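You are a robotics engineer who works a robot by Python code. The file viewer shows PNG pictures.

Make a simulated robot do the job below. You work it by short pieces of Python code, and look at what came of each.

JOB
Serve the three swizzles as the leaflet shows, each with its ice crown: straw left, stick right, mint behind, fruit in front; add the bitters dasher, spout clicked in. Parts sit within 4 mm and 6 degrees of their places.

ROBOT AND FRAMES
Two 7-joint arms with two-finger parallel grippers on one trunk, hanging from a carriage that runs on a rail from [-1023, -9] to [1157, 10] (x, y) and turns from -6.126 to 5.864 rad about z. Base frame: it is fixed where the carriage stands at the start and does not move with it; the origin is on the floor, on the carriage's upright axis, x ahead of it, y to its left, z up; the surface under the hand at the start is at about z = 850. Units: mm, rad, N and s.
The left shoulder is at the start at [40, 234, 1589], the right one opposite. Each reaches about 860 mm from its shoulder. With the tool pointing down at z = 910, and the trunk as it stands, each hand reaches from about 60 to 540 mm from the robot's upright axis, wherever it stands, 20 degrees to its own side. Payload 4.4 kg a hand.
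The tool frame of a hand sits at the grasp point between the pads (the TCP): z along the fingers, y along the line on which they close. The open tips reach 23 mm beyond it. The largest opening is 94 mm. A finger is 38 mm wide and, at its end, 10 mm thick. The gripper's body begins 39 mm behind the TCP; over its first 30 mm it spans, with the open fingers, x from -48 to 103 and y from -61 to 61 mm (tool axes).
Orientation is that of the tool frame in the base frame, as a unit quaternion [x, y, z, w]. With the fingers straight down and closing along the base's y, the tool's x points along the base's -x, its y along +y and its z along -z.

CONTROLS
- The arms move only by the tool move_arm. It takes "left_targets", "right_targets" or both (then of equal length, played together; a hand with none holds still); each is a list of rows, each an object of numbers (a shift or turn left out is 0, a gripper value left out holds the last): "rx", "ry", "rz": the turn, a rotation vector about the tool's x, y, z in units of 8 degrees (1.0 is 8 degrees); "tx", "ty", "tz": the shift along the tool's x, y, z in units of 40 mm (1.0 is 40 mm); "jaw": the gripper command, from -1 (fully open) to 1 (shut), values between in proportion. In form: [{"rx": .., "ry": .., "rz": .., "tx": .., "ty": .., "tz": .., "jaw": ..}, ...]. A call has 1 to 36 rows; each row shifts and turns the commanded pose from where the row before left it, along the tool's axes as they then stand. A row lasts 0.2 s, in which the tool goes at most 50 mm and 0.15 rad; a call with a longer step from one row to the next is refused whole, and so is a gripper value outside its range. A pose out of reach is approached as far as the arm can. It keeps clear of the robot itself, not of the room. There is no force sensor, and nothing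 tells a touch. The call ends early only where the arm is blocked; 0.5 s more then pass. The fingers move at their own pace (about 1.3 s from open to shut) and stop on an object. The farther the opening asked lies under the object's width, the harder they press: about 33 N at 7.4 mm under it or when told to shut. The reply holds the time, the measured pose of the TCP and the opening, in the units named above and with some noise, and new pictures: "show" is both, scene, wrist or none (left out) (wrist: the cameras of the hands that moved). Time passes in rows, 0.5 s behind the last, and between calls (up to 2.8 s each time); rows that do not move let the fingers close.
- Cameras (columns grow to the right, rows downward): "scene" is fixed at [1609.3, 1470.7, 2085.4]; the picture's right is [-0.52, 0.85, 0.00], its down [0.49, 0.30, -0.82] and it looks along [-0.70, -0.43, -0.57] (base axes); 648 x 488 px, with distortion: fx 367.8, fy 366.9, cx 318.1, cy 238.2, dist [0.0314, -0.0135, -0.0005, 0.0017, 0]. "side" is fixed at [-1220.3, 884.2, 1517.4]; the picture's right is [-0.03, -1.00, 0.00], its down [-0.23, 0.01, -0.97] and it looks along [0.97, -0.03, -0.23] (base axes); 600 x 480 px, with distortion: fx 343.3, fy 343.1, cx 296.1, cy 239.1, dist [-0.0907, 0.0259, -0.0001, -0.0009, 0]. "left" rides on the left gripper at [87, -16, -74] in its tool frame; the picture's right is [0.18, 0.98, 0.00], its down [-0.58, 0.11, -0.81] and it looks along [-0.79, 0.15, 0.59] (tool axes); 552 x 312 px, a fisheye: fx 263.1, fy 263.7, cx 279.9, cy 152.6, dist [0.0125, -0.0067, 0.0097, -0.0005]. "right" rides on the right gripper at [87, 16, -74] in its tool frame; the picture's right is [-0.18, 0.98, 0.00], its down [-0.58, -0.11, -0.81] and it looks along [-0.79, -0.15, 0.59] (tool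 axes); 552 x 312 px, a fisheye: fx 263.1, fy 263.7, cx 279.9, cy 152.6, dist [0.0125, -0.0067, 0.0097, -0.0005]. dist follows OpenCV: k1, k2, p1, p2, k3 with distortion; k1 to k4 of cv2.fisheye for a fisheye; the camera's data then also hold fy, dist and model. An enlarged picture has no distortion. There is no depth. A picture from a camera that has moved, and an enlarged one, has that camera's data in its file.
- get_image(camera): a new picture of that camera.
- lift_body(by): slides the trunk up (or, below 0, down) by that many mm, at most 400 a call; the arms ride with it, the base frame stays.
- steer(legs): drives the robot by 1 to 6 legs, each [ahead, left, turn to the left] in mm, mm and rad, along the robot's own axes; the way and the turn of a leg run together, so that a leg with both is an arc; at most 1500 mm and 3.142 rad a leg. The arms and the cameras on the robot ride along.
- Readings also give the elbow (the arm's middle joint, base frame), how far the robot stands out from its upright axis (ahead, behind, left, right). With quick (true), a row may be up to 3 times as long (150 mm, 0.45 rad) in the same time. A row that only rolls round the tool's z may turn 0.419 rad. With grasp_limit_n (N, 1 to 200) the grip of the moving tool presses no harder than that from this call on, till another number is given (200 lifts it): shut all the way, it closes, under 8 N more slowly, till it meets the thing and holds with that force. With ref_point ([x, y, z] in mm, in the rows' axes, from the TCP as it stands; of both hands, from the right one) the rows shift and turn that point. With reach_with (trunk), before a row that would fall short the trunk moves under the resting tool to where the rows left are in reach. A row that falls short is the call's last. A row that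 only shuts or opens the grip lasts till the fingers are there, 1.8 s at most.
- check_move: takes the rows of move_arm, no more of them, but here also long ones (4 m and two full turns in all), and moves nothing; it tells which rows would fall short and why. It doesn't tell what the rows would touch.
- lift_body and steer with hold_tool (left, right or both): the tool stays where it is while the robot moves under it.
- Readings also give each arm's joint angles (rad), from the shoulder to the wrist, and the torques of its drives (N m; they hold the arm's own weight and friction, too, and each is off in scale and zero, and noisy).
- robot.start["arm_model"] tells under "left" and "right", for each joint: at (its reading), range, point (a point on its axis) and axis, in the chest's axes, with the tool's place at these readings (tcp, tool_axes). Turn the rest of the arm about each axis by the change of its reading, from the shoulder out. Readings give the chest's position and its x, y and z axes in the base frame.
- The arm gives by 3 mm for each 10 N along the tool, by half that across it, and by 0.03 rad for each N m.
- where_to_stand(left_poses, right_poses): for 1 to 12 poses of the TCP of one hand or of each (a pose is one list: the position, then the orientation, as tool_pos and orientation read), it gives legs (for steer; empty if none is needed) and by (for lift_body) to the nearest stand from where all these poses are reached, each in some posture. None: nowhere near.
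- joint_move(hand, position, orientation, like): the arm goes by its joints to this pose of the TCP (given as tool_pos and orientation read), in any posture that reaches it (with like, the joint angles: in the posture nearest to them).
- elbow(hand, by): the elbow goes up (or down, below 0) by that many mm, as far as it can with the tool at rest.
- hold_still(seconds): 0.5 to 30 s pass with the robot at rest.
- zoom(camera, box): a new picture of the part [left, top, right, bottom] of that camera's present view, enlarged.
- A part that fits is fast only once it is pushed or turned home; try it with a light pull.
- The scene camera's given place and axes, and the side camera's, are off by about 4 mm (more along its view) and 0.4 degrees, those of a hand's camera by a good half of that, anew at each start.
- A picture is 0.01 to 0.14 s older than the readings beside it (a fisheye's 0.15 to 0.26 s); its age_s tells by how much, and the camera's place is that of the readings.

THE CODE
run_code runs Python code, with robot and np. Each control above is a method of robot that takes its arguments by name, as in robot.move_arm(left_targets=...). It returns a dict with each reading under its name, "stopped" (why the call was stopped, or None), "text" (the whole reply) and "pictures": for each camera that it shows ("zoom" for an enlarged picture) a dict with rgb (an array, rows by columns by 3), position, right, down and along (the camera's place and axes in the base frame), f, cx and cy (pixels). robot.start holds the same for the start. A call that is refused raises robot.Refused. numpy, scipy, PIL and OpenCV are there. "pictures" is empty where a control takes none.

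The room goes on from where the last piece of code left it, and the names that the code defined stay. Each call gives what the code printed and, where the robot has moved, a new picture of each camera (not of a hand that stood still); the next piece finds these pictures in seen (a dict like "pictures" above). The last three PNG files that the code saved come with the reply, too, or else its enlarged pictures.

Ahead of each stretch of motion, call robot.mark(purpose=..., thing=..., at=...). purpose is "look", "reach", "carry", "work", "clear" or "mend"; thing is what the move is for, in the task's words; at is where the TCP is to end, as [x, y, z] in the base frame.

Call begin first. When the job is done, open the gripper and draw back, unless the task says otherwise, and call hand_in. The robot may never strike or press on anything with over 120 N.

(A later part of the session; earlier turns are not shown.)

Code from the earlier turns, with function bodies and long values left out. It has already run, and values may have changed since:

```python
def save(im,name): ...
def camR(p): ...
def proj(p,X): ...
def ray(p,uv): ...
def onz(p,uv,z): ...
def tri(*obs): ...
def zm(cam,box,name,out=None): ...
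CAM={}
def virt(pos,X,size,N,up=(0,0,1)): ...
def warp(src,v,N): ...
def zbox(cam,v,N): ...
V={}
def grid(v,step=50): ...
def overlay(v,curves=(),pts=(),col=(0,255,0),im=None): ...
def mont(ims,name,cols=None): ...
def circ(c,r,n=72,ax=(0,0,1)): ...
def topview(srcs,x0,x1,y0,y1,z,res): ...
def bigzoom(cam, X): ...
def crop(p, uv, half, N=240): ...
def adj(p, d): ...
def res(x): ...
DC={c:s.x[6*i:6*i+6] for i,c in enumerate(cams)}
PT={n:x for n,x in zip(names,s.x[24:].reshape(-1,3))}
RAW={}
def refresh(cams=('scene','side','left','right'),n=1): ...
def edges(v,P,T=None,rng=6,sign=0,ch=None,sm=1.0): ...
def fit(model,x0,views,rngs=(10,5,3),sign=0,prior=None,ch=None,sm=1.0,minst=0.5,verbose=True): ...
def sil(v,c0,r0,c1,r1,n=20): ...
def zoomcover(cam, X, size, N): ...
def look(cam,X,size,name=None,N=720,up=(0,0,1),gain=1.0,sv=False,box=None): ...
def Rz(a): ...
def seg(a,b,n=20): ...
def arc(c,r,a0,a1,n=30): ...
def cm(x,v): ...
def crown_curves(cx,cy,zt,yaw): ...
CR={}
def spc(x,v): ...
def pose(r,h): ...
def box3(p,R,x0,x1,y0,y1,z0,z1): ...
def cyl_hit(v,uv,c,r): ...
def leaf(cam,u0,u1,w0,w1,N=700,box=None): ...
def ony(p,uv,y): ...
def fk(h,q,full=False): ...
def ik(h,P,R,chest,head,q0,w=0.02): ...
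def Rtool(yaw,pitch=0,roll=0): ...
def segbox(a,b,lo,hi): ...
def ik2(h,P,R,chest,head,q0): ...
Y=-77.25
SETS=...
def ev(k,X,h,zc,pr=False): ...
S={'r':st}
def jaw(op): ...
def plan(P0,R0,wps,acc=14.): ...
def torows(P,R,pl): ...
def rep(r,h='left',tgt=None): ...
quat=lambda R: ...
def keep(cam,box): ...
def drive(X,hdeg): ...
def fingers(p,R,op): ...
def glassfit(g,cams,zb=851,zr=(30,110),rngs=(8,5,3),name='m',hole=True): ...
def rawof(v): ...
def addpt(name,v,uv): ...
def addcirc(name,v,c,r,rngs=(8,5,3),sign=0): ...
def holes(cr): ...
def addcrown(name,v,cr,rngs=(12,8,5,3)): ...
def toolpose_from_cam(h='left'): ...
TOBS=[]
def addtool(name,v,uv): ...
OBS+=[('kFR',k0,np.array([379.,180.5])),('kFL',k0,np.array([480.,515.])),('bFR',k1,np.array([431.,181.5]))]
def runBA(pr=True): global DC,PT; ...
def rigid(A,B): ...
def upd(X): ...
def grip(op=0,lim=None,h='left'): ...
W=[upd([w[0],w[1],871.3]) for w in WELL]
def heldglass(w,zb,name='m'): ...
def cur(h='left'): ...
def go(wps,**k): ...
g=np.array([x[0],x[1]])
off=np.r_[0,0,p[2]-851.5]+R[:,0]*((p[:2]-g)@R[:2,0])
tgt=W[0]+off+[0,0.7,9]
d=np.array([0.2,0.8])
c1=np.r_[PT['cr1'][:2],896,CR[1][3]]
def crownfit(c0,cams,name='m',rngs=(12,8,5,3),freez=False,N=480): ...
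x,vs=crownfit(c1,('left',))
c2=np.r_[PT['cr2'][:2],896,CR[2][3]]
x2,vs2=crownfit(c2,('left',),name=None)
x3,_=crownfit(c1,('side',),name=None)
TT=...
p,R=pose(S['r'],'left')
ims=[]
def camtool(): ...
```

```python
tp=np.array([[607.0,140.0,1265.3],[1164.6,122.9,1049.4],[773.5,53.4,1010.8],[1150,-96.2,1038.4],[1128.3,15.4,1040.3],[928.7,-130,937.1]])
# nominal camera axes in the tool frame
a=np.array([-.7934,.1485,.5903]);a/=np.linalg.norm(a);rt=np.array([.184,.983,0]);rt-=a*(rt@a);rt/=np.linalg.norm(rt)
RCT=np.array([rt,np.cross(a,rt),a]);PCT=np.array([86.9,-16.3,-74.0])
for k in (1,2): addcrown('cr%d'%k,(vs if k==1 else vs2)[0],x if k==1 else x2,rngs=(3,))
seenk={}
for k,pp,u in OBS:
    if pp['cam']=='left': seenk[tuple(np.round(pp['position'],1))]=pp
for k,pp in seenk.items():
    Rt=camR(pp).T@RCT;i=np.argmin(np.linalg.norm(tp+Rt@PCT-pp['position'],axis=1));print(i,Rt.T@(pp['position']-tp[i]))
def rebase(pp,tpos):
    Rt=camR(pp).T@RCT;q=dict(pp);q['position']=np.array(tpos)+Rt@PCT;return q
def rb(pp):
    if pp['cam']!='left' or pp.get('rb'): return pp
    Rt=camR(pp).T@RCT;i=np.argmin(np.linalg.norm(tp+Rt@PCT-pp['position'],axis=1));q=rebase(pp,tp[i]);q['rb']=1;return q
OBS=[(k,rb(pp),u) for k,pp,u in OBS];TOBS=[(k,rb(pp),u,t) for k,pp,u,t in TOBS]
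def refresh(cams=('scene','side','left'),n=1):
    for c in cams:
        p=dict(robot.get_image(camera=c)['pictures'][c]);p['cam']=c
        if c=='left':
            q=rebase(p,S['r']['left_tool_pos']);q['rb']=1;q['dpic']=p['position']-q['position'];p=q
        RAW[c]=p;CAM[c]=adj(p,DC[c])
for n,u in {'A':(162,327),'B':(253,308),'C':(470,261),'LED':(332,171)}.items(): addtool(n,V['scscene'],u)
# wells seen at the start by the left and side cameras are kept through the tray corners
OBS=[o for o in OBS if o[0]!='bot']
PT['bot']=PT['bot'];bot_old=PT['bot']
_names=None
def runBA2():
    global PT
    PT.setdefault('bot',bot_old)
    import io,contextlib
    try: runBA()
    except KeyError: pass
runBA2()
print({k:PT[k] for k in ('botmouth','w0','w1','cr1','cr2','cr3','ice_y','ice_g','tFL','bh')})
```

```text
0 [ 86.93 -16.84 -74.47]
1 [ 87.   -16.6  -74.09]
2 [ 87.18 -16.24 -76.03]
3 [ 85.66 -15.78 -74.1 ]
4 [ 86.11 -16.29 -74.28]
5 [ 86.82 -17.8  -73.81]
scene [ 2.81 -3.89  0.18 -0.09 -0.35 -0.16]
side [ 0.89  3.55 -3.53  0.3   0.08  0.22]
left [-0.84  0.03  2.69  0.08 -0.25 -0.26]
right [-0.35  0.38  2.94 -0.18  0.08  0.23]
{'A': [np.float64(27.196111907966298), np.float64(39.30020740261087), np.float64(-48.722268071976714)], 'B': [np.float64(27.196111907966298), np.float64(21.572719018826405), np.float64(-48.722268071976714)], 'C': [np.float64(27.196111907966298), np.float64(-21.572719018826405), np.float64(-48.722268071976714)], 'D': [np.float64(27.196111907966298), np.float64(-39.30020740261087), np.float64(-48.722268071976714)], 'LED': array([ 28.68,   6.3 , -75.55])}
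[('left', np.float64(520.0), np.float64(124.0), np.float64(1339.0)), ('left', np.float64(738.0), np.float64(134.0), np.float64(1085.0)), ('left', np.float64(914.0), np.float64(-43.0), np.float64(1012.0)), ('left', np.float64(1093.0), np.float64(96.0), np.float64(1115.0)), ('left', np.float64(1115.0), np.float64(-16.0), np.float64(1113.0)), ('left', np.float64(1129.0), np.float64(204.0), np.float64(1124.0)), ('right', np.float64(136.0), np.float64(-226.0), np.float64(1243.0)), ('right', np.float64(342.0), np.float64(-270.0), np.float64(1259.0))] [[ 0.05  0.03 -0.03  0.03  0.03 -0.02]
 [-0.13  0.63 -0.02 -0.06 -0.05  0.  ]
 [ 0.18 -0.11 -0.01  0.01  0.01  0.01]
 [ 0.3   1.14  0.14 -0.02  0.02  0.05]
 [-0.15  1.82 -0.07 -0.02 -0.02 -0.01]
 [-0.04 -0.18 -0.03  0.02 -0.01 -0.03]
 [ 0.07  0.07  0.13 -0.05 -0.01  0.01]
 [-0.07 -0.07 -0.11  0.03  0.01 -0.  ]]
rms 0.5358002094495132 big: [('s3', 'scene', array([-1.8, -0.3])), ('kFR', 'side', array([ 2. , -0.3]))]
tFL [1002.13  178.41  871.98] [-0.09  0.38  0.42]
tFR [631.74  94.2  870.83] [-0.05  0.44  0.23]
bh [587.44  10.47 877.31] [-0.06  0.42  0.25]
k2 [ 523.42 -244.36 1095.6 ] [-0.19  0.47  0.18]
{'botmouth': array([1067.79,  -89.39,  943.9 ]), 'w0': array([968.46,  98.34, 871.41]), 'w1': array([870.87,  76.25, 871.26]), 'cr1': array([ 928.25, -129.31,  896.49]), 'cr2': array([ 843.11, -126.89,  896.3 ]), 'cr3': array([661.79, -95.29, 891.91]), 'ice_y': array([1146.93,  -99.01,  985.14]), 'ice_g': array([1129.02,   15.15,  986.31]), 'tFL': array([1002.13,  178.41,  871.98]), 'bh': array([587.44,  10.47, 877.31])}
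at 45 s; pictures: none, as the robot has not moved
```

```python
OBS=[o for o in OBS if o[0] not in('ice_y','ice_g','ice_red')]
runBA2()
refresh(('left',));x,vs=crownfit(c1,('left',),name=None)
S['tgt']=None
r=go([dict(p=[x[0],x[1],898.3],R=Rtool(x[3]-90),v=16)])
r=grip(0,lim=12)
p,R=pose(S['r'],'left')
GC={0:np.array([969.7,100.6]),1:np.array([870.7,77.1]),2:np.array([772.9,53.4])}
t=GC[0]+[-.4,-.8]
robot.mark(purpose='carry',thing='first ice crown onto the absinthe glass',at=[t[0],t[1],1039.5])
r=go([dict(p=[p[0],p[1]+4,990],b=35,v=40),dict(p=[t[0]-12,t[1]-70,1090],R=Rtool(Y),b=25),dict(p=[t[0],t[1],1090],b=8,v=30),dict(p=[t[0],t[1],1061],v=12)],extra=2)
refresh()
p,R=pose(S['r'],'left')
x,vs=crownfit([p[0],p[1],p[2]-2,12.75],('left','scene'),freez=True,name=None);print('crown in tool',R.T@(x[:3]-p))
def showcrown(x,g,name='m'):
    ims=[]
    for c in ('scene','side','left'):
        v=look(c,[x[0],x[1],x[2]-30],110,N=560,gain=1.7)
        ims.append(overlay(v,crown_curves(*x)+sil(v,[x[0],x[1],x[2]-41],24.4,[x[0],x[1],x[2]-10],24.4)+[circ([x[0],x[1],x[2]-41],24.4)],im=overlay(v,[circ([g[0],g[1],1011],28.9)],col=(255,255,0))))
    mont(ims,name)
showcrown(x,GC[0])
```

```text
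scene [ 3.78 -4.15 -0.34 -0.1  -0.37 -0.13]
side [ 0.61  4.08 -3.25  0.31  0.08  0.21]
left [-0.88  0.05  2.41  0.03 -0.21 -0.26]
right [-0.04  0.37  2.74 -0.2   0.07  0.22]
{'A': [np.float64(27.298837127137535), np.float64(39.34455826773074), np.float64(-48.9465853508098)], 'B': [np.float64(27.298837127137535), np.float64(21.59049301932644), np.float64(-48.9465853508098)], 'C': [np.float64(27.298837127137535), np.float64(-21.59049301932644), np.float64(-48.9465853508098)], 'D': [np.float64(27.298837127137535), np.float64(-39.34455826773074), np.float64(-48.9465853508098)], 'LED': array([ 28.78,   6.3 , -75.8 ])}
[('left', np.float64(520.0), np.float64(124.0), np.float64(1339.0)), ('left', np.float64(738.0), np.float64(134.0), np.float64(1085.0)), ('left', np.float64(914.0), np.float64(-43.0), np.float64(1012.0)), ('left', np.float64(1093.0), np.float64(96.0), np.float64(1115.0)), ('left', np.float64(1115.0), np.float64(-16.0), np.float64(1113.0)), ('left', np.float64(1129.0), np.float64(204.0), np.float64(1124.0)), ('right', np.float64(136.0), np.float64(-226.0), np.float64(1243.0)), ('right', np.float64(342.0), np.float64(-270.0), np.float64(1259.0))] [[ 0.06  0.01 -0.03  0.05  0.02 -0.02]
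 [-0.13  0.51 -0.02 -0.06 -0.06  0.01]
 [ 0.21 -0.15 -0.01  0.01  0.01  0.02]
 [ 0.06  0.25  0.12 -0.05  0.03 -0.04]
 [ 0.02  0.    0.01 -0.    0.    0.  ]
 [-0.09 -0.09 -0.05  0.02 -0.03  0.01]
 [ 0.07  0.07  0.13 -0.05 -0.01  0.01]
 [-0.07 -0.06 -0.11  0.03  0.01 -0.  ]]
rms 0.5238975578402595 big: [('s3', 'scene', array([-1.9, -0.3])), ('kFR', 'side', array([ 2. , -0.2]))]
tFL [1002.28  178.63  872.24] [0.15 0.21 0.26]
tFR [631.78  94.37 870.92] [0.04 0.17 0.09]
bh [587.46  10.64 877.4 ] [0.02 0.17 0.09]
k2 [ 523.33 -244.1  1095.79] [-0.09  0.26  0.19]
fit [ 928.2  -129.88   -1.54] medres 0.48
4 rows t=46.1 stopped=None p=[ 928.6 -130.3  897.6] op=66.1 q=[0.332, 0.131, -1.351, 1.103, 0.403, -1.08, 0.045] el=[937.7, 147.6, 1235.8] chest=[667.0, 6.3, 1589.7]
   err mm [ 0.4  -0.42 -0.7 ] deg [-0.24  0.08 -0.08]
t=48.2 stopped=None p=[ 928.4 -130.3  897.6] op=47.8 q=[0.332, 0.131, -1.351, 1.103, 0.403, -1.08, 0.045] el=[937.7, 147.6, 1235.8] chest=[667.0, 6.3, 1589.7]
16 rows t=51.5 stopped=None p=[ 969.9  102.5 1059.9] op=47.8 q=[0.154, 0.902, -1.197, 2.089, 0.457, -1.286, 0.339] el=[992.9, 405.3, 1337.4] chest=[667.0, 6.3, 1589.2]
   err mm [ 0.6  2.7 -1.1] deg [-0.25  0.05 -0.25]
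fit [ 969.57  104.   1058.8    12.52] medres 0.51
crown in tool [1.54 0.   1.09]
at 52 s; pictures: scene, left, side, m.png
```

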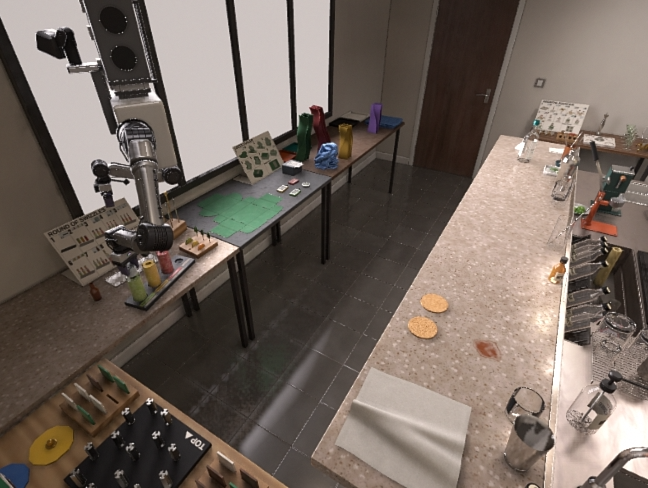

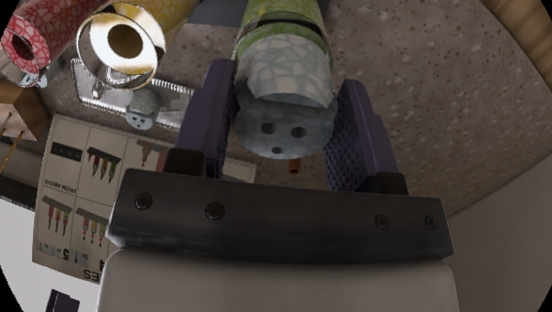

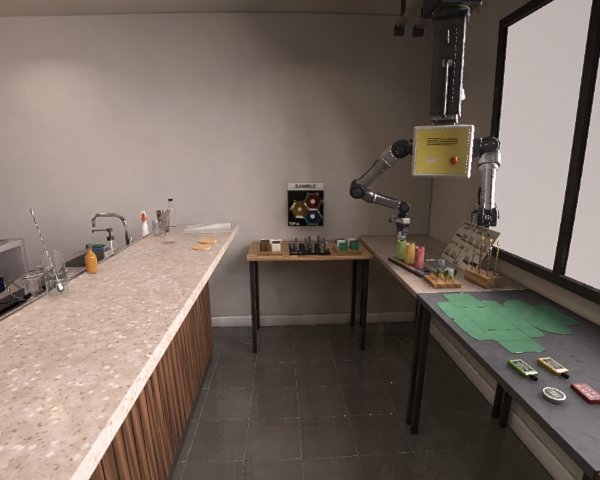

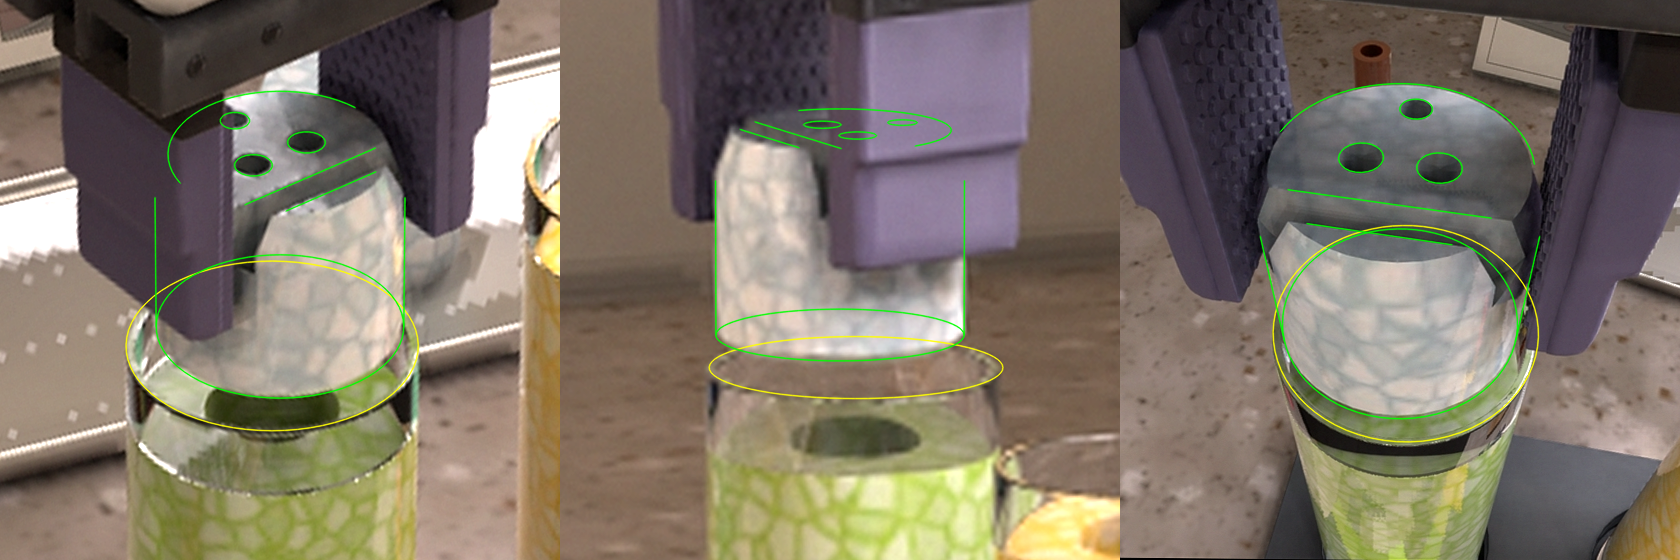

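```python
def rel(d,v=6,extra=2,acc=14.,**k):
    p,R=cur();d=np.atleast_2d(np.array(d,float))
    return go([dict(p=p+q,v=v,b=1) for q in d],extra=extra,acc=acc,**k)
d=np.array([969.5,100.0])-x[:2]
r=rel([d[0],d[1],-4.5],v=4)
refresh();p,R=pose(S['r'],'left')
x,vs=crownfit([p[0]-.3,p[1]+1.5,p[2]-1.1,12.5],('left','scene'),freez=True,name=None);print('crown in tool',R.T@(x[:3]-p),RAW['left']['dpic'])
showcrown(x,GC[0])
```

```text
4 rows t=52.4 stopped=None p=[ 970.7   96.9 1055.7] op=47.8 q=[0.157, 0.883, -1.201, 2.072, 0.456, -1.288, 0.335] el=[993.4, 402.8, 1334.6] chest=[667.0, 6.3, 1589.2]
   err mm [ 0.87 -1.6   0.3 ] deg [-0.25  0.05 -0.09]
fit [ 970.09   99.   1055.21   12.7 ] medres 0.31
crown in tool [ 2.18 -0.13  0.48] [ 0.08 -0.87  0.57]
at 52 s; pictures: scene, left, side, m.png
```

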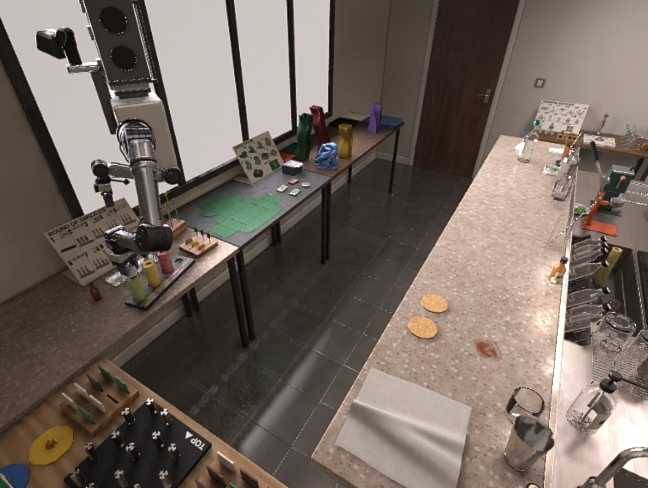

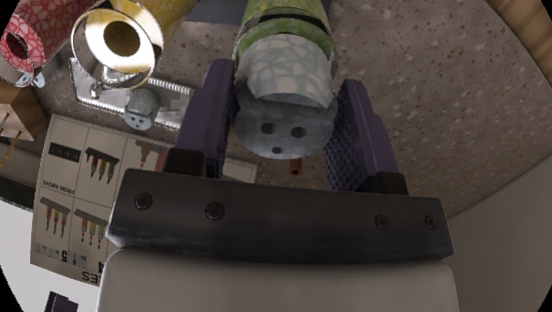

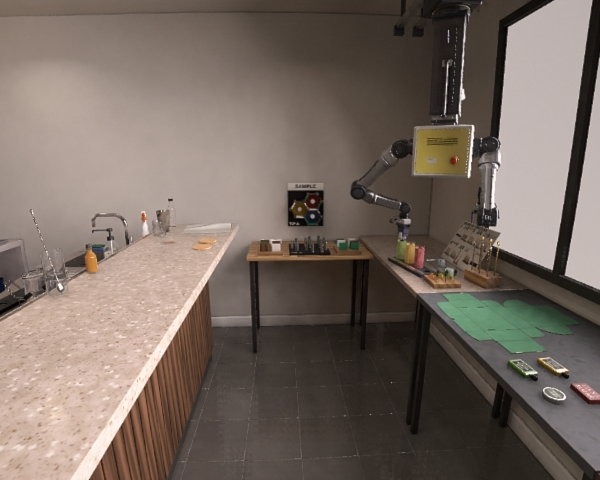

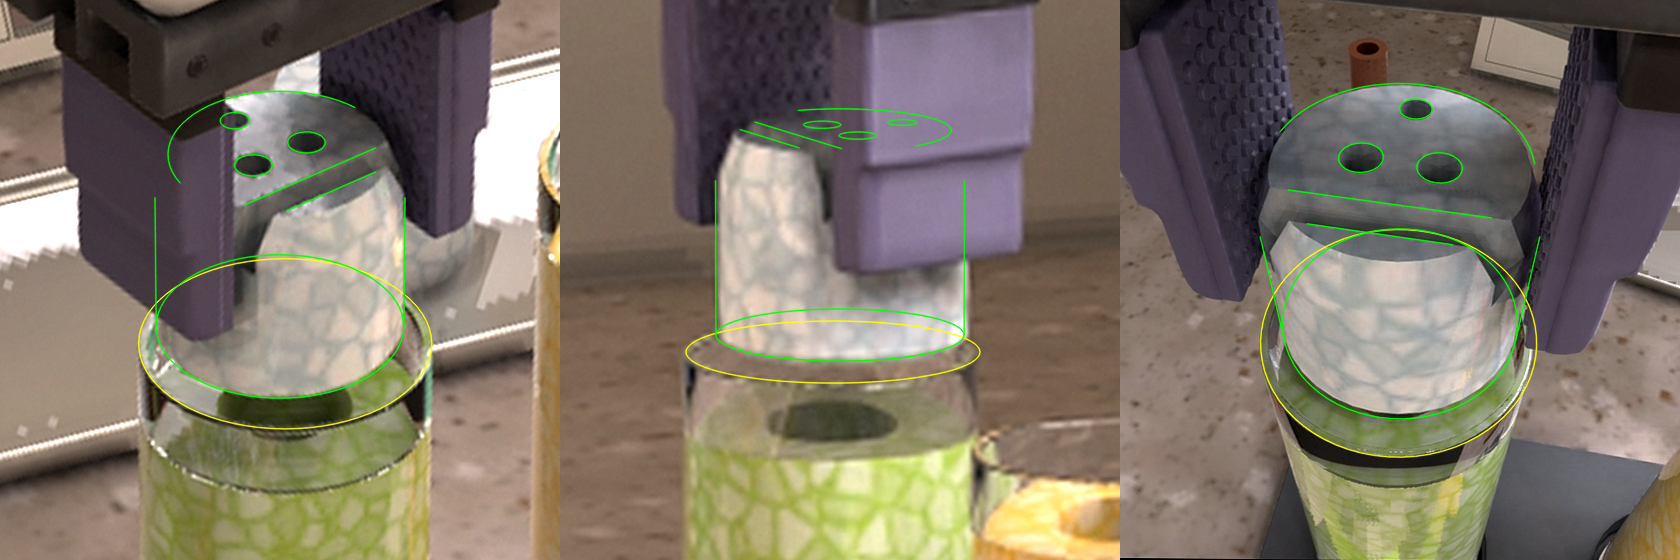

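```python
def flow(v0,X0,v1,size=None):
    pass
def rimfit(g,z=1011,r=28.9):
    v=look('left',[g[0],g[1],z],80,N=640,gain=1.6)
    return v
def offs():
    # crown axis minus glass axis from the two fixed cameras' outlines
    p,R=pose(S['r'],'left');zt=p[2]-1
    vs=[look(c,[p[0],p[1],1010],90,N=540,gain=1.5) for c in ('scene','side')]
    g=fit(lambda q,v:sil(v,[q[0],q[1],965],28.9,[q[0],q[1],992],28.9),GC[GI],vs,rngs=(8,4,3),verbose=False)
    c=fit(lambda q,v:sil(v,[q[0],q[1],zt-39],24.4,[q[0],q[1],zt-26],24.4)[:1 if v['cam']=='scene' else 2] if False else sil(v,[q[0],q[1],zt-39],24.4,[q[0],q[1],zt-26],24.4),p[:2]+R[:2,0]*1.5,vs,rngs=(8,4,3),verbose=False)
    return g,c
GI=0
g0,c0=offs();print(g0,c0,c0-g0)
r=rel([-.4,1.0,-2],v=2,extra=3)
refresh();p,R=pose(S['r'],'left')
g1,c1_=offs();print(g1,c1_,c1_-g1,'moved',c1_-c0)
x,vs=crownfit([p[0]-.3,p[1]+1.5,p[2]-1.1,12.5],('left','scene'),freez=True,name=None);print('crown in tool',R.T@(x[:3]-p),RAW['left']['dpic'])
```

```text
[969.92 100.9 ] [969.73  98.33] [-0.2  -2.57]
5 rows t=53.5 stopped=None p=[ 969.2   98.4 1052.8] op=47.8 q=[0.155, 0.881, -1.201, 2.065, 0.452, -1.281, 0.335] el=[992.0, 402.6, 1334.9] chest=[667.0, 6.3, 1589.2]
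   err mm [-1.1  0.5 -0.9] deg [-0.25  0.05 -0.09]
[969.91 100.92] [969.26  99.17] [-0.65 -1.76] moved [-0.47  0.84]
fit [ 968.77  100.16 1051.95   12.77] medres 0.24
crown in tool [ 1.82 -0.03  0.84] [ 0.88 -0.01  0.36]
at 54 s; pictures: scene, side, 319_zoom.png, 320_zoom.png, 321_zoom.png
```

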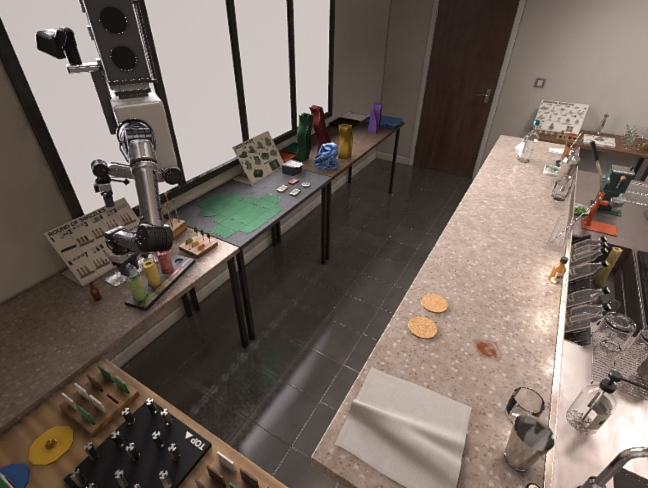

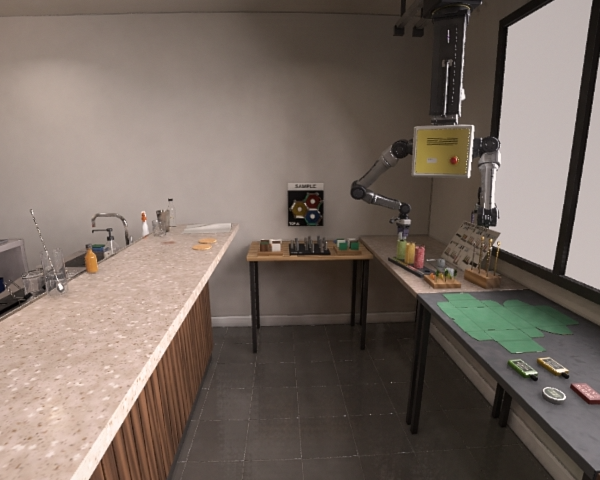

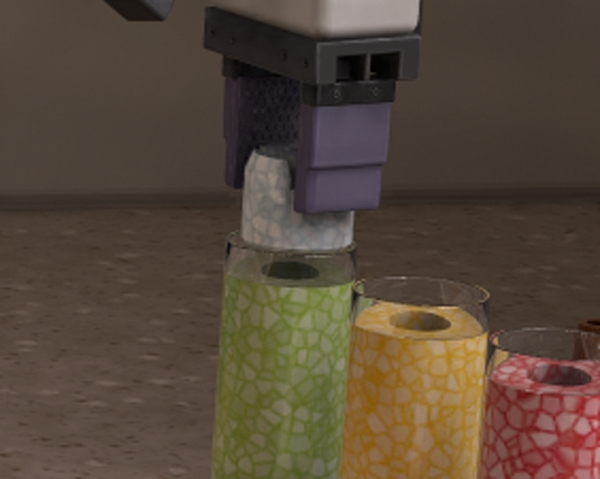

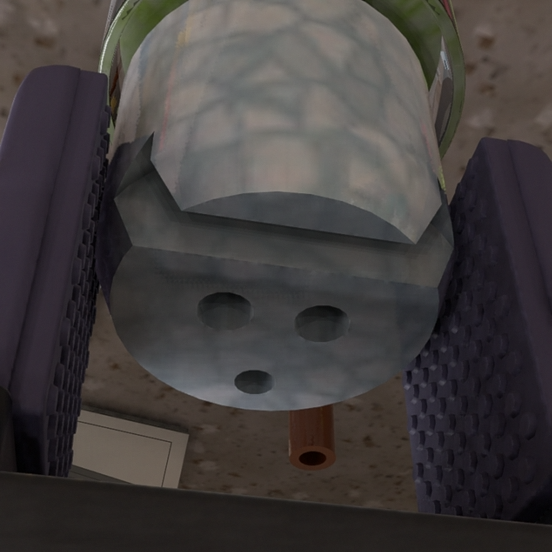

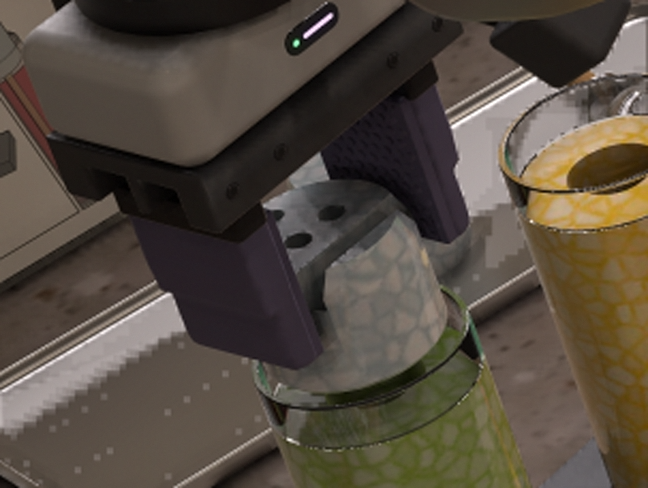

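```python
r=rel([[.3,.6,-2.5],[.3,.6,-15.8]],v=5,extra=2)
refresh();p,R=pose(S['r'],'left')
x,vs=crownfit([p[0]-.3,p[1]+1.5,p[2]-1.1,12.5],('left','scene'),freez=True,name=None);print('crown in tool',R.T@(x[:3]-p),RAW['left']['dpic'])
showcrown(x,GC[0])
```

```text
6 rows t=54.8 stopped=None p=[ 970.9   99.1 1038.3] op=47.8 q=[0.148, 0.866, -1.206, 2.016, 0.443, -1.248, 0.323] el=[988.6, 398.9, 1328.4] chest=[667.1, 6.4, 1589.3]
   err mm [1.4 0.1 1.3] deg [-0.25  0.05 -0.09]
fit [ 970.46  100.88 1037.59   12.59] medres 0.23
crown in tool [ 1.84 -0.04  0.71] [-0.46 -0.3   1.77]
at 55 s; pictures: scene, left, side, m.png
```

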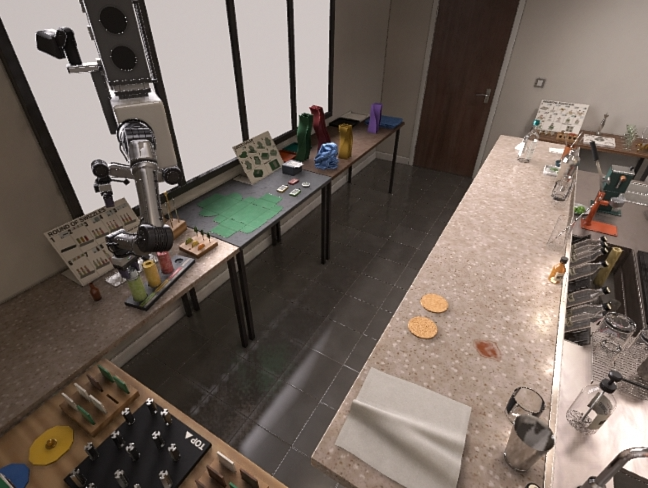

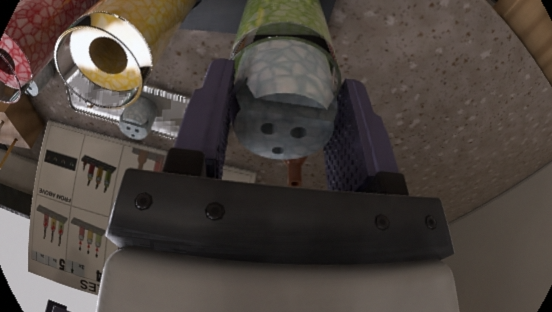

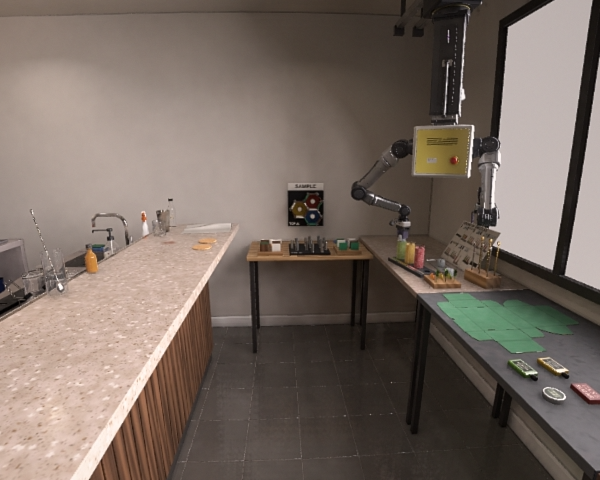

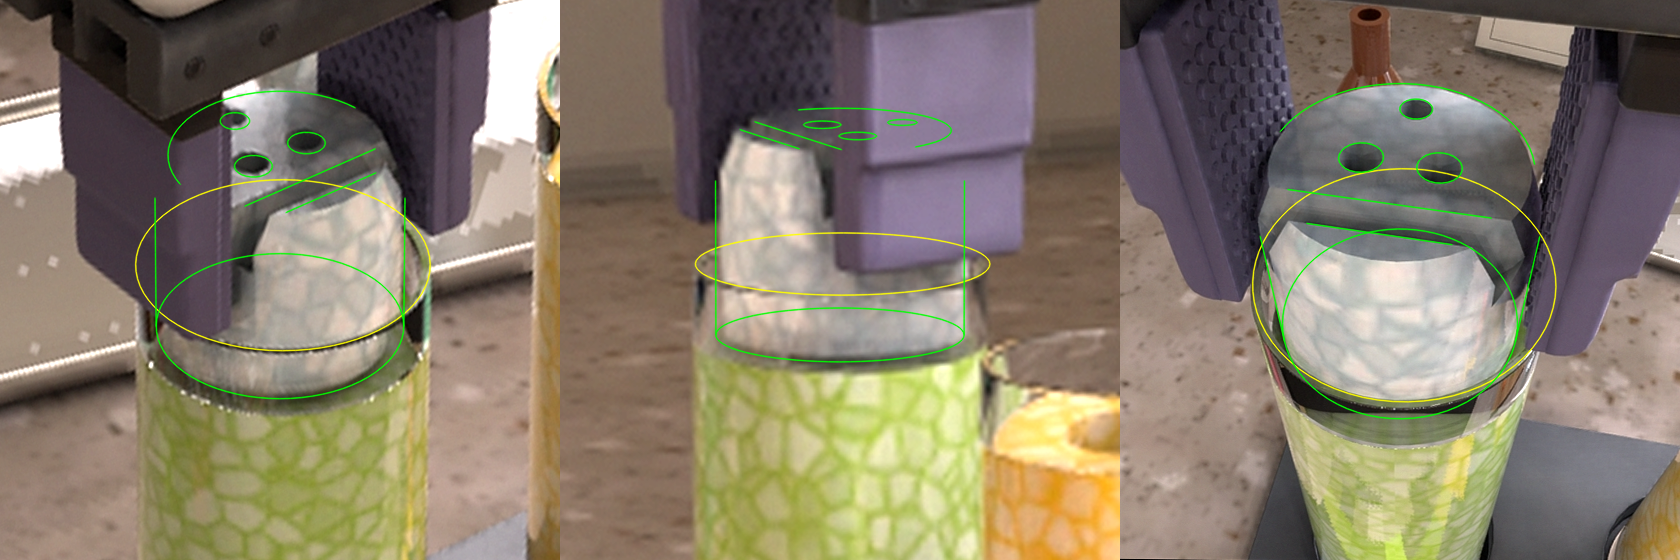

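```python
robot.mark(purpose='clear',thing='first ice crown',at=[970,99,1085])
r=grip(66)
c2=np.r_[PT['cr2'][:2],896,CR[2][3]]
robot.mark(purpose='reach',thing='second ice crown',at=[c2[0],c2[1],898])
p,R=cur()
r=go([dict(p=[p[0],p[1],1088],R=Rtool(Y),b=18,v=30),dict(p=[890,-55,1075],R=Rtool(-85),b=45),dict(p=[c2[0],c2[1]+2,975],R=Rtool(c2[3]-90),b=20),dict(p=[c2[0],c2[1],938],v=20)],extra=2)
refresh()
CG={}
CG[0],_=crownfit([970,100,1037,12.6],('scene','side'),freez=True,name='m2',rngs=(8,5,3))
x,vs=crownfit(c2,('left',))
```

```text
t=55.8 stopped=None p=[ 970.4   98.5 1037.5] op=65.9 q=[0.148, 0.864, -1.206, 2.012, 0.442, -1.246, 0.321] el=[987.7, 400.9, 1328.5] chest=[667.0, 6.3, 1589.2]
16 rows t=59.1 stopped=None p=[ 841.7 -126.8  938.8] op=65.9 q=[0.251, 0.155, -1.424, 1.368, 0.283, -1.26, 0.243] el=[912.8, 167.2, 1226.1] chest=[666.4, 5.5, 1588.1]
   err mm [-1.48 -0.04  0.8 ] deg [-0.33 -0.16  0.15]
fit [ 970.55   99.82 1037.57   12.54] medres 0.42
fit [ 842.55 -127.19   -1.56] medres 0.45
at 59 s; pictures: scene, left, side, m2.png, m.png
```

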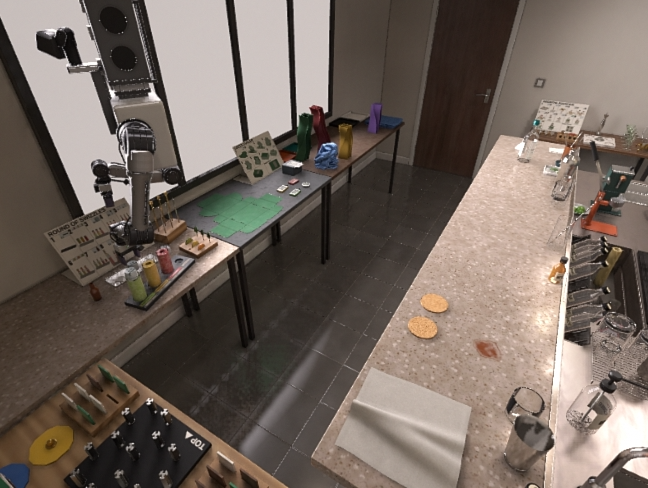

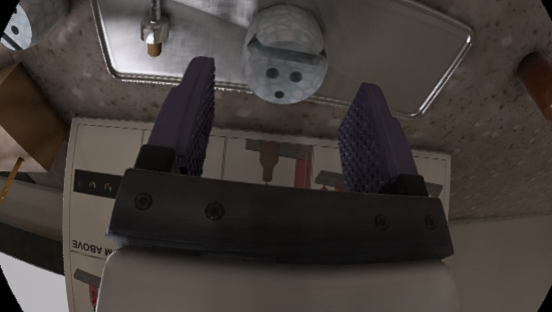

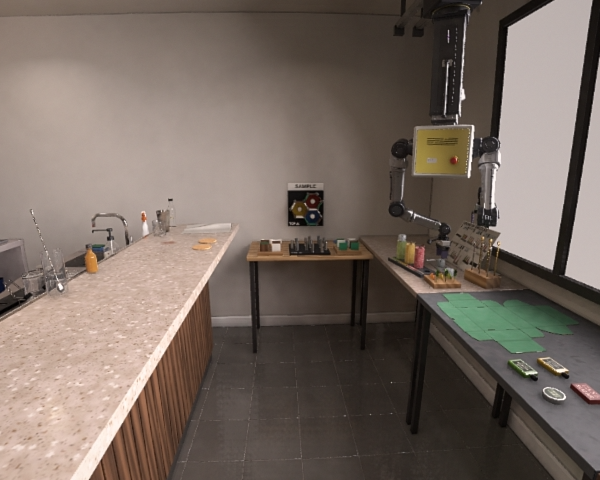

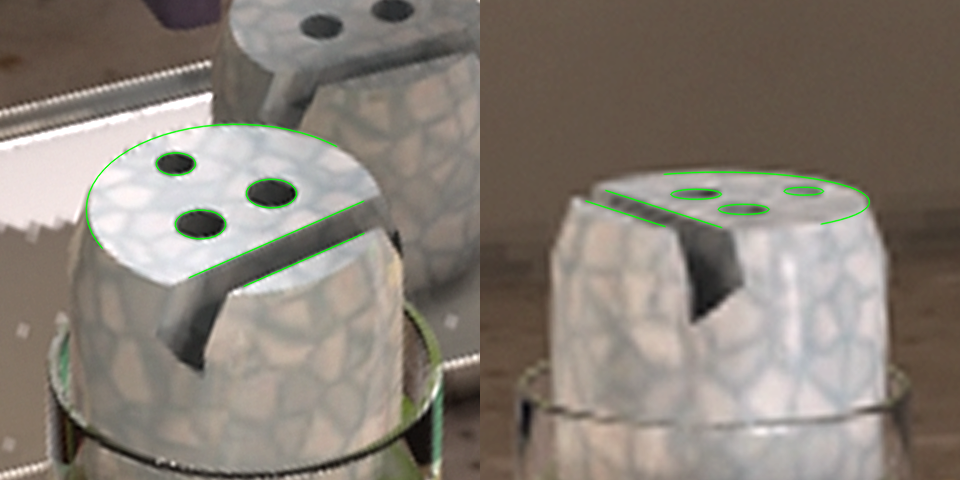

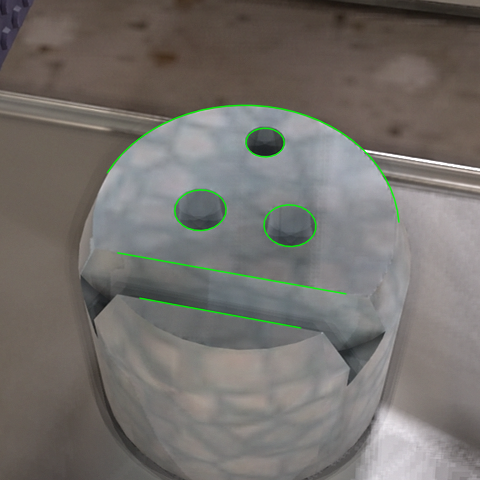

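```python
V['spnear']=look('left',[760,-120,863],70,N=560,gain=1.6,box=[125,0,185,60])
r=go([dict(p=[x[0],x[1]+1,898.6],R=Rtool(x[3]-90),v=16)])
r=grip(0,lim=12)
p,R=pose(S['r'],'left')
t=GC[1]+[0.3,-1.2]
robot.mark(purpose='carry',thing='second ice crown onto the pineapple glass',at=[t[0],t[1],1039])
r=go([dict(p=[p[0],p[1]+4,990],b=35,v=40),dict(p=[t[0]-10,t[1]-70,1090],R=Rtool(Y),b=25),dict(p=[t[0],t[1],1090],b=8,v=30),dict(p=[t[0],t[1],1068],v=12,b=1),dict(p=[t[0],t[1],1059],v=5)],extra=2)
refresh();p,R=pose(S['r'],'left');GI=1
g0,c0=offs();print(g0,c0,c0-g0)
x,vs=crownfit([p[0],p[1]+.5,p[2]-2,12.75],('left','scene'),freez=True,name=None);print('crown in tool',R.T@(x[:3]-p))
showcrown(x,g0)
```

```text
4 rows t=60.3 stopped=None p=[ 842.9 -125.3  899.2] op=65.9 q=[0.241, 0.103, -1.424, 1.187, 0.276, -1.131, 0.211] el=[900.4, 152.9, 1224.2] chest=[666.4, 5.5, 1588.1]
   err mm [0.35 0.89 0.6 ] deg [-0.33 -0.16  0.1 ]
t=62.4 stopped=None p=[ 842.7 -125.2  898.9] op=48.1 q=[0.239, 0.103, -1.424, 1.185, 0.278, -1.131, 0.211] el=[900.4, 152.9, 1224.2] chest=[666.4, 5.5, 1588.1]
16 rows t=65.7 stopped=None p=[ 872.8   75.5 1056.2] op=48.1 q=[0.068, 0.759, -1.319, 2.147, 0.241, -1.412, 0.497] el=[953.0, 383.2, 1298.2] chest=[666.4, 5.4, 1588.6]
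   err mm [ 1.8 -0.4 -2.8] deg [-0.48 -0.05 -0.41]
[870.47  77.48] [873.92  77.84] [3.45 0.35]
fit [ 872.32   75.78 1055.73   12.73] medres 0.53
crown in tool [ 0.38 -0.41  0.47]
at 66 s; pictures: scene, left, side, m.png
```

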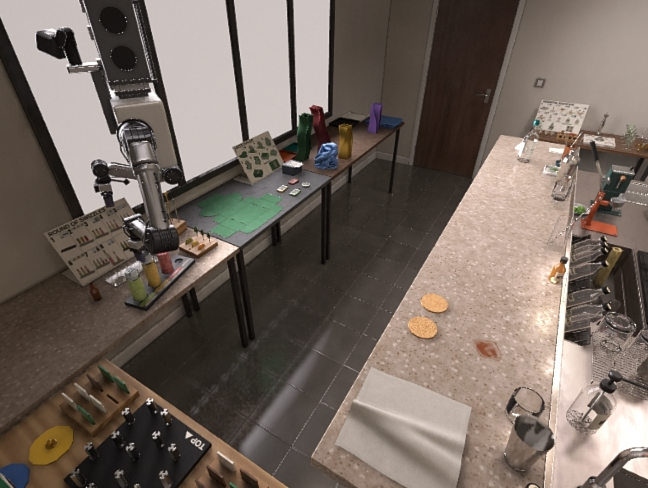

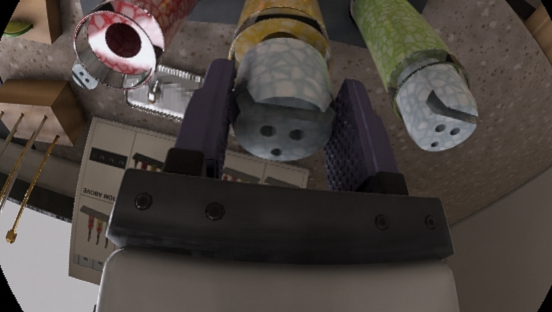

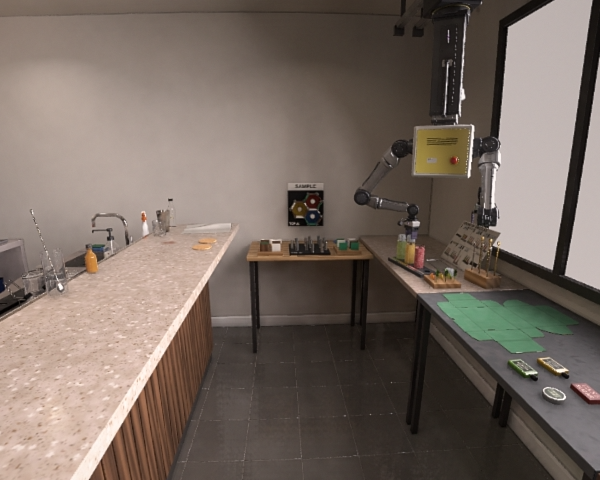

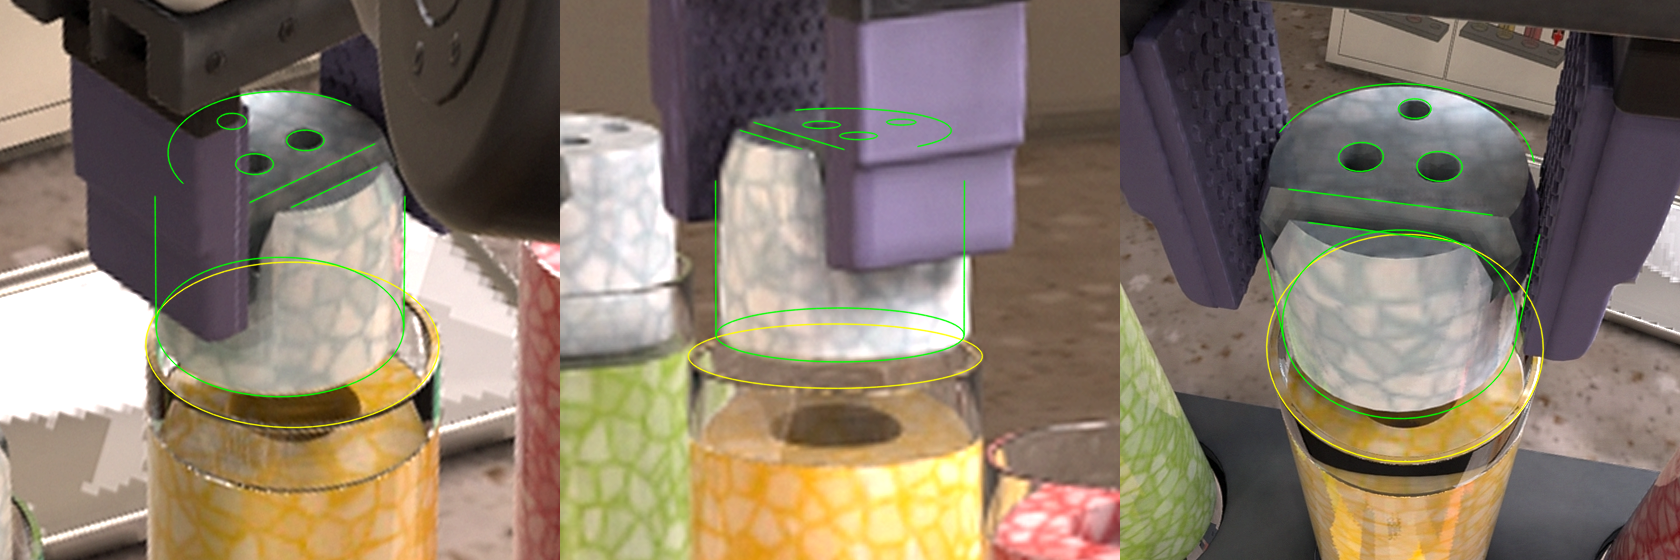

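```python
r=rel([-1.4,2.0,-3],v=2.5,extra=2)
refresh();p,R=pose(S['r'],'left')
x,vs=crownfit([p[0],p[1]+.3,p[2]-.6,12.75],('left','scene'),freez=True,name=None);print('crown in tool',R.T@(x[:3]-p))
showcrown(x,g0)
```

```text
4 rows t=66.6 stopped=None p=[ 871.    76.5 1054. ] op=48.1 q=[0.063, 0.761, -1.321, 2.14, 0.236, -1.401, 0.499] el=[954.4, 387.7, 1300.5] chest=[666.4, 5.5, 1588.6]
   err mm [-0.4 -1.   0.8] deg [ 0. -0. -0.]
fit [ 871.49   75.11 1051.64   12.51] medres 0.34
crown in tool [-1.45  0.18  2.37]
at 67 s; pictures: scene, left, side, m.png
```

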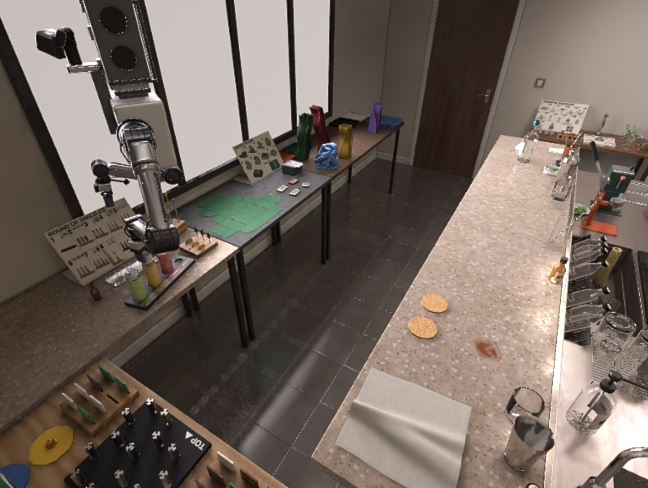

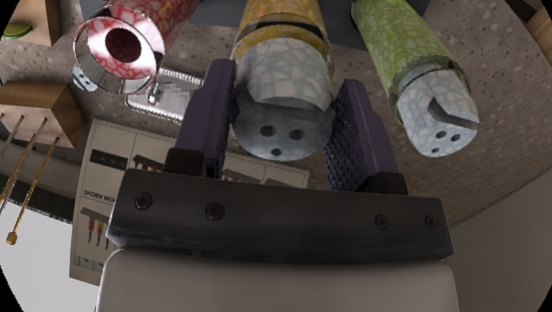

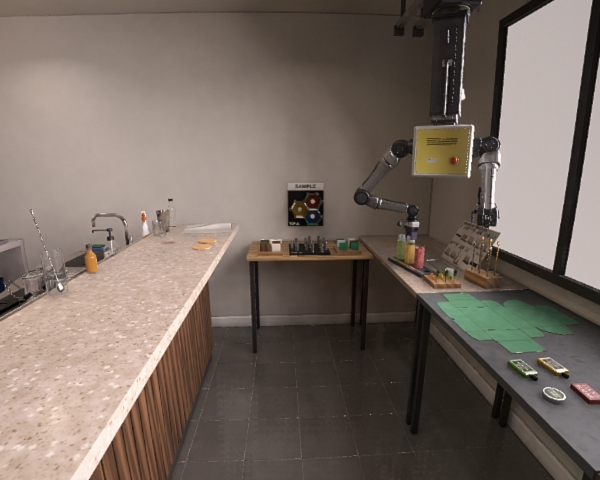

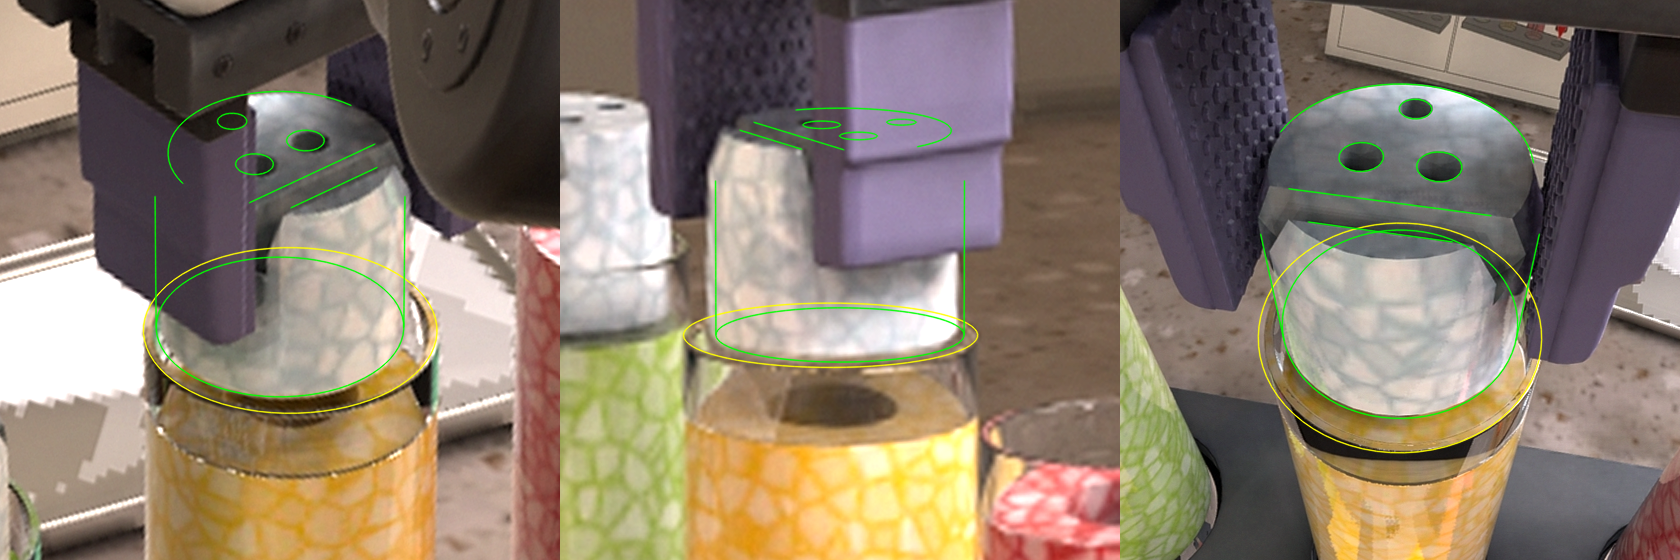

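```python
r=rel([[-.3,.3,-2.5],[-.3,.3,-15.6]],v=5,extra=0)
robot.mark(purpose='clear',thing='second ice crown',at=[871,77,1100])
r=grip(66)
S['tgt']=None
p,R=cur()
r=go([dict(p=[p[0],p[1],1100],R=Rtool(Y),v=30)],extra=1)
refresh()
CG[1],_=crownfit([871,77,1037.3,12.6],('scene','side','left'),freez=True,name='m',rngs=(8,5,3))
SETS['C']+=[('c3',[662,-95,894],38),('g3',[773,54,1038],Y),('fr3',[800,74,1065],12.75),('s1',[577,-175,1075],-78),('k1',[582,-225,1096],-78)]
for X,h,z in ((270,-29,1590),(290,-29,1590),(310,-29,1590),(290,-25,1590)): print(X,h,z,ev('C',X,h,z))
ev('C',285,-29,1590,True)
print(ik('right',[90,-255,1085],Rtool(0,0),np.array([0,0,1590.]),0,np.array(S['r']['right_joint angles'])))
```

```text
4 rows t=67.7 stopped=None p=[ 870.6   76.9 1041.1] op=48.1 q=[0.058, 0.745, -1.325, 2.089, 0.225, -1.367, 0.492] el=[947.5, 379.9, 1297.1] chest=[666.4, 5.5, 1588.6]
   err mm [-0.1  0.1  2.7] deg [-0.09  0.07 -0.  ]
t=68.4 stopped=None p=[ 869.9   76.7 1039. ] op=65.8 q=[0.054, 0.744, -1.323, 2.086, 0.223, -1.365, 0.499] el=[946.2, 380.4, 1293.9] chest=[666.4, 5.5, 1588.5]
5 rows t=69.6 stopped=None p=[ 868.9   75.5 1099.6] op=65.8 q=[0.072, 0.775, -1.3, 2.281, 0.258, -1.545, 0.515] el=[959.6, 388.3, 1301.5] chest=[666.4, 5.5, 1588.5]
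   err mm [-1.  -1.2 -0.4] deg [ 0.27 -0.21 -0.41]
fit [ 870.09   76.22 1037.57   12.62] medres 0.43
270 -29 1590 (np.float64(0.0), np.float64(0.36), np.float64(212.0))
290 -29 1590 (np.float64(0.0), np.float64(0.3), np.float64(196.0))
310 -29 1590 (np.float64(0.0), np.float64(0.24), np.float64(180.0))
290 -25 1590 (np.float64(0.0), np.float64(0.31), np.float64(187.0))
ma [ 0.34  0.4  -1.64  1.56  0.34 -1.17  0.41] 0.0 0.8 244 [ 593.  230. 1252.]
mc [ 0.28  0.61 -1.67  1.7   0.25 -1.08  0.45] 0.0 0.81 263 [ 601.  309. 1277.]
m1 [ 0.73  0.68 -0.98  1.02  1.04 -1.24 -0.61] 0.0 0.76 335 [ 728.  269. 1372.]
st3 [ 0.62 -0.03 -1.58  1.53  0.62 -1.56  0.73] 0.0 0.37 210 [ 604.   43. 1287.]
st3up [ 0.88 -0.03 -1.7   1.71  0.87 -1.58  0.95] 0.0 0.37 200 [ 662.    9. 1349.]
g1hi [ 0.93  1.   -0.97  1.54  1.24 -1.6  -0.42] 0.0 0.4 399 [ 746.  357. 1471.]
g1lo [ 0.7   0.75 -0.99  1.08  1.07 -1.22 -0.61] 0.0 0.79 345 [ 723.  296. 1378.]
g3hi [ 0.91  1.12 -1.17  2.2   1.23 -1.56  0.18] 0.0 0.32 320 [ 728.  394. 1484.]
fr [ 0.05  0.56 -1.11  1.49  0.33 -1.03  1.5 ] 0.0 0.96 284 [ 545.  324. 1259.]
fr1 [ 0.7   0.6  -0.8   0.78  0.95 -1.21  0.75] 0.0 0.75 321 [ 723.  246. 1358.]
c3 [ 0.34  0.2  -1.07  1.    0.46 -1.04  1.96] 0.0 0.6 226 [ 577.  159. 1244.]
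g3 [ 0.54  0.81 -1.26  1.6   0.84 -1.14  0.  ] 0.0 0.86 327 [ 688.  330. 1354.]
fr3 [ 0.44  0.83 -1.03  1.63  0.85 -1.25  1.44] 0.0 0.76 333 [ 673.  349. 1350.]
s1 [ 0.61  0.26 -1.45  1.64  0.64 -1.49  0.51] 0.0 0.52 237 [ 655.  138. 1290.]
k1 [ 0.67  0.15 -1.43  1.53  0.69 -1.52  0.49] 0.0 0.49 236 [ 653.   91. 1300.]
(array([-0.88,  0.05,  0.04,  2.3 ,  0.06, -1.42,  0.01]), np.float64(0.0003697696005845272), array([-227.2 , -254.93, 1326.49]))
at 70 s; pictures: scene, left, side, m.png
```

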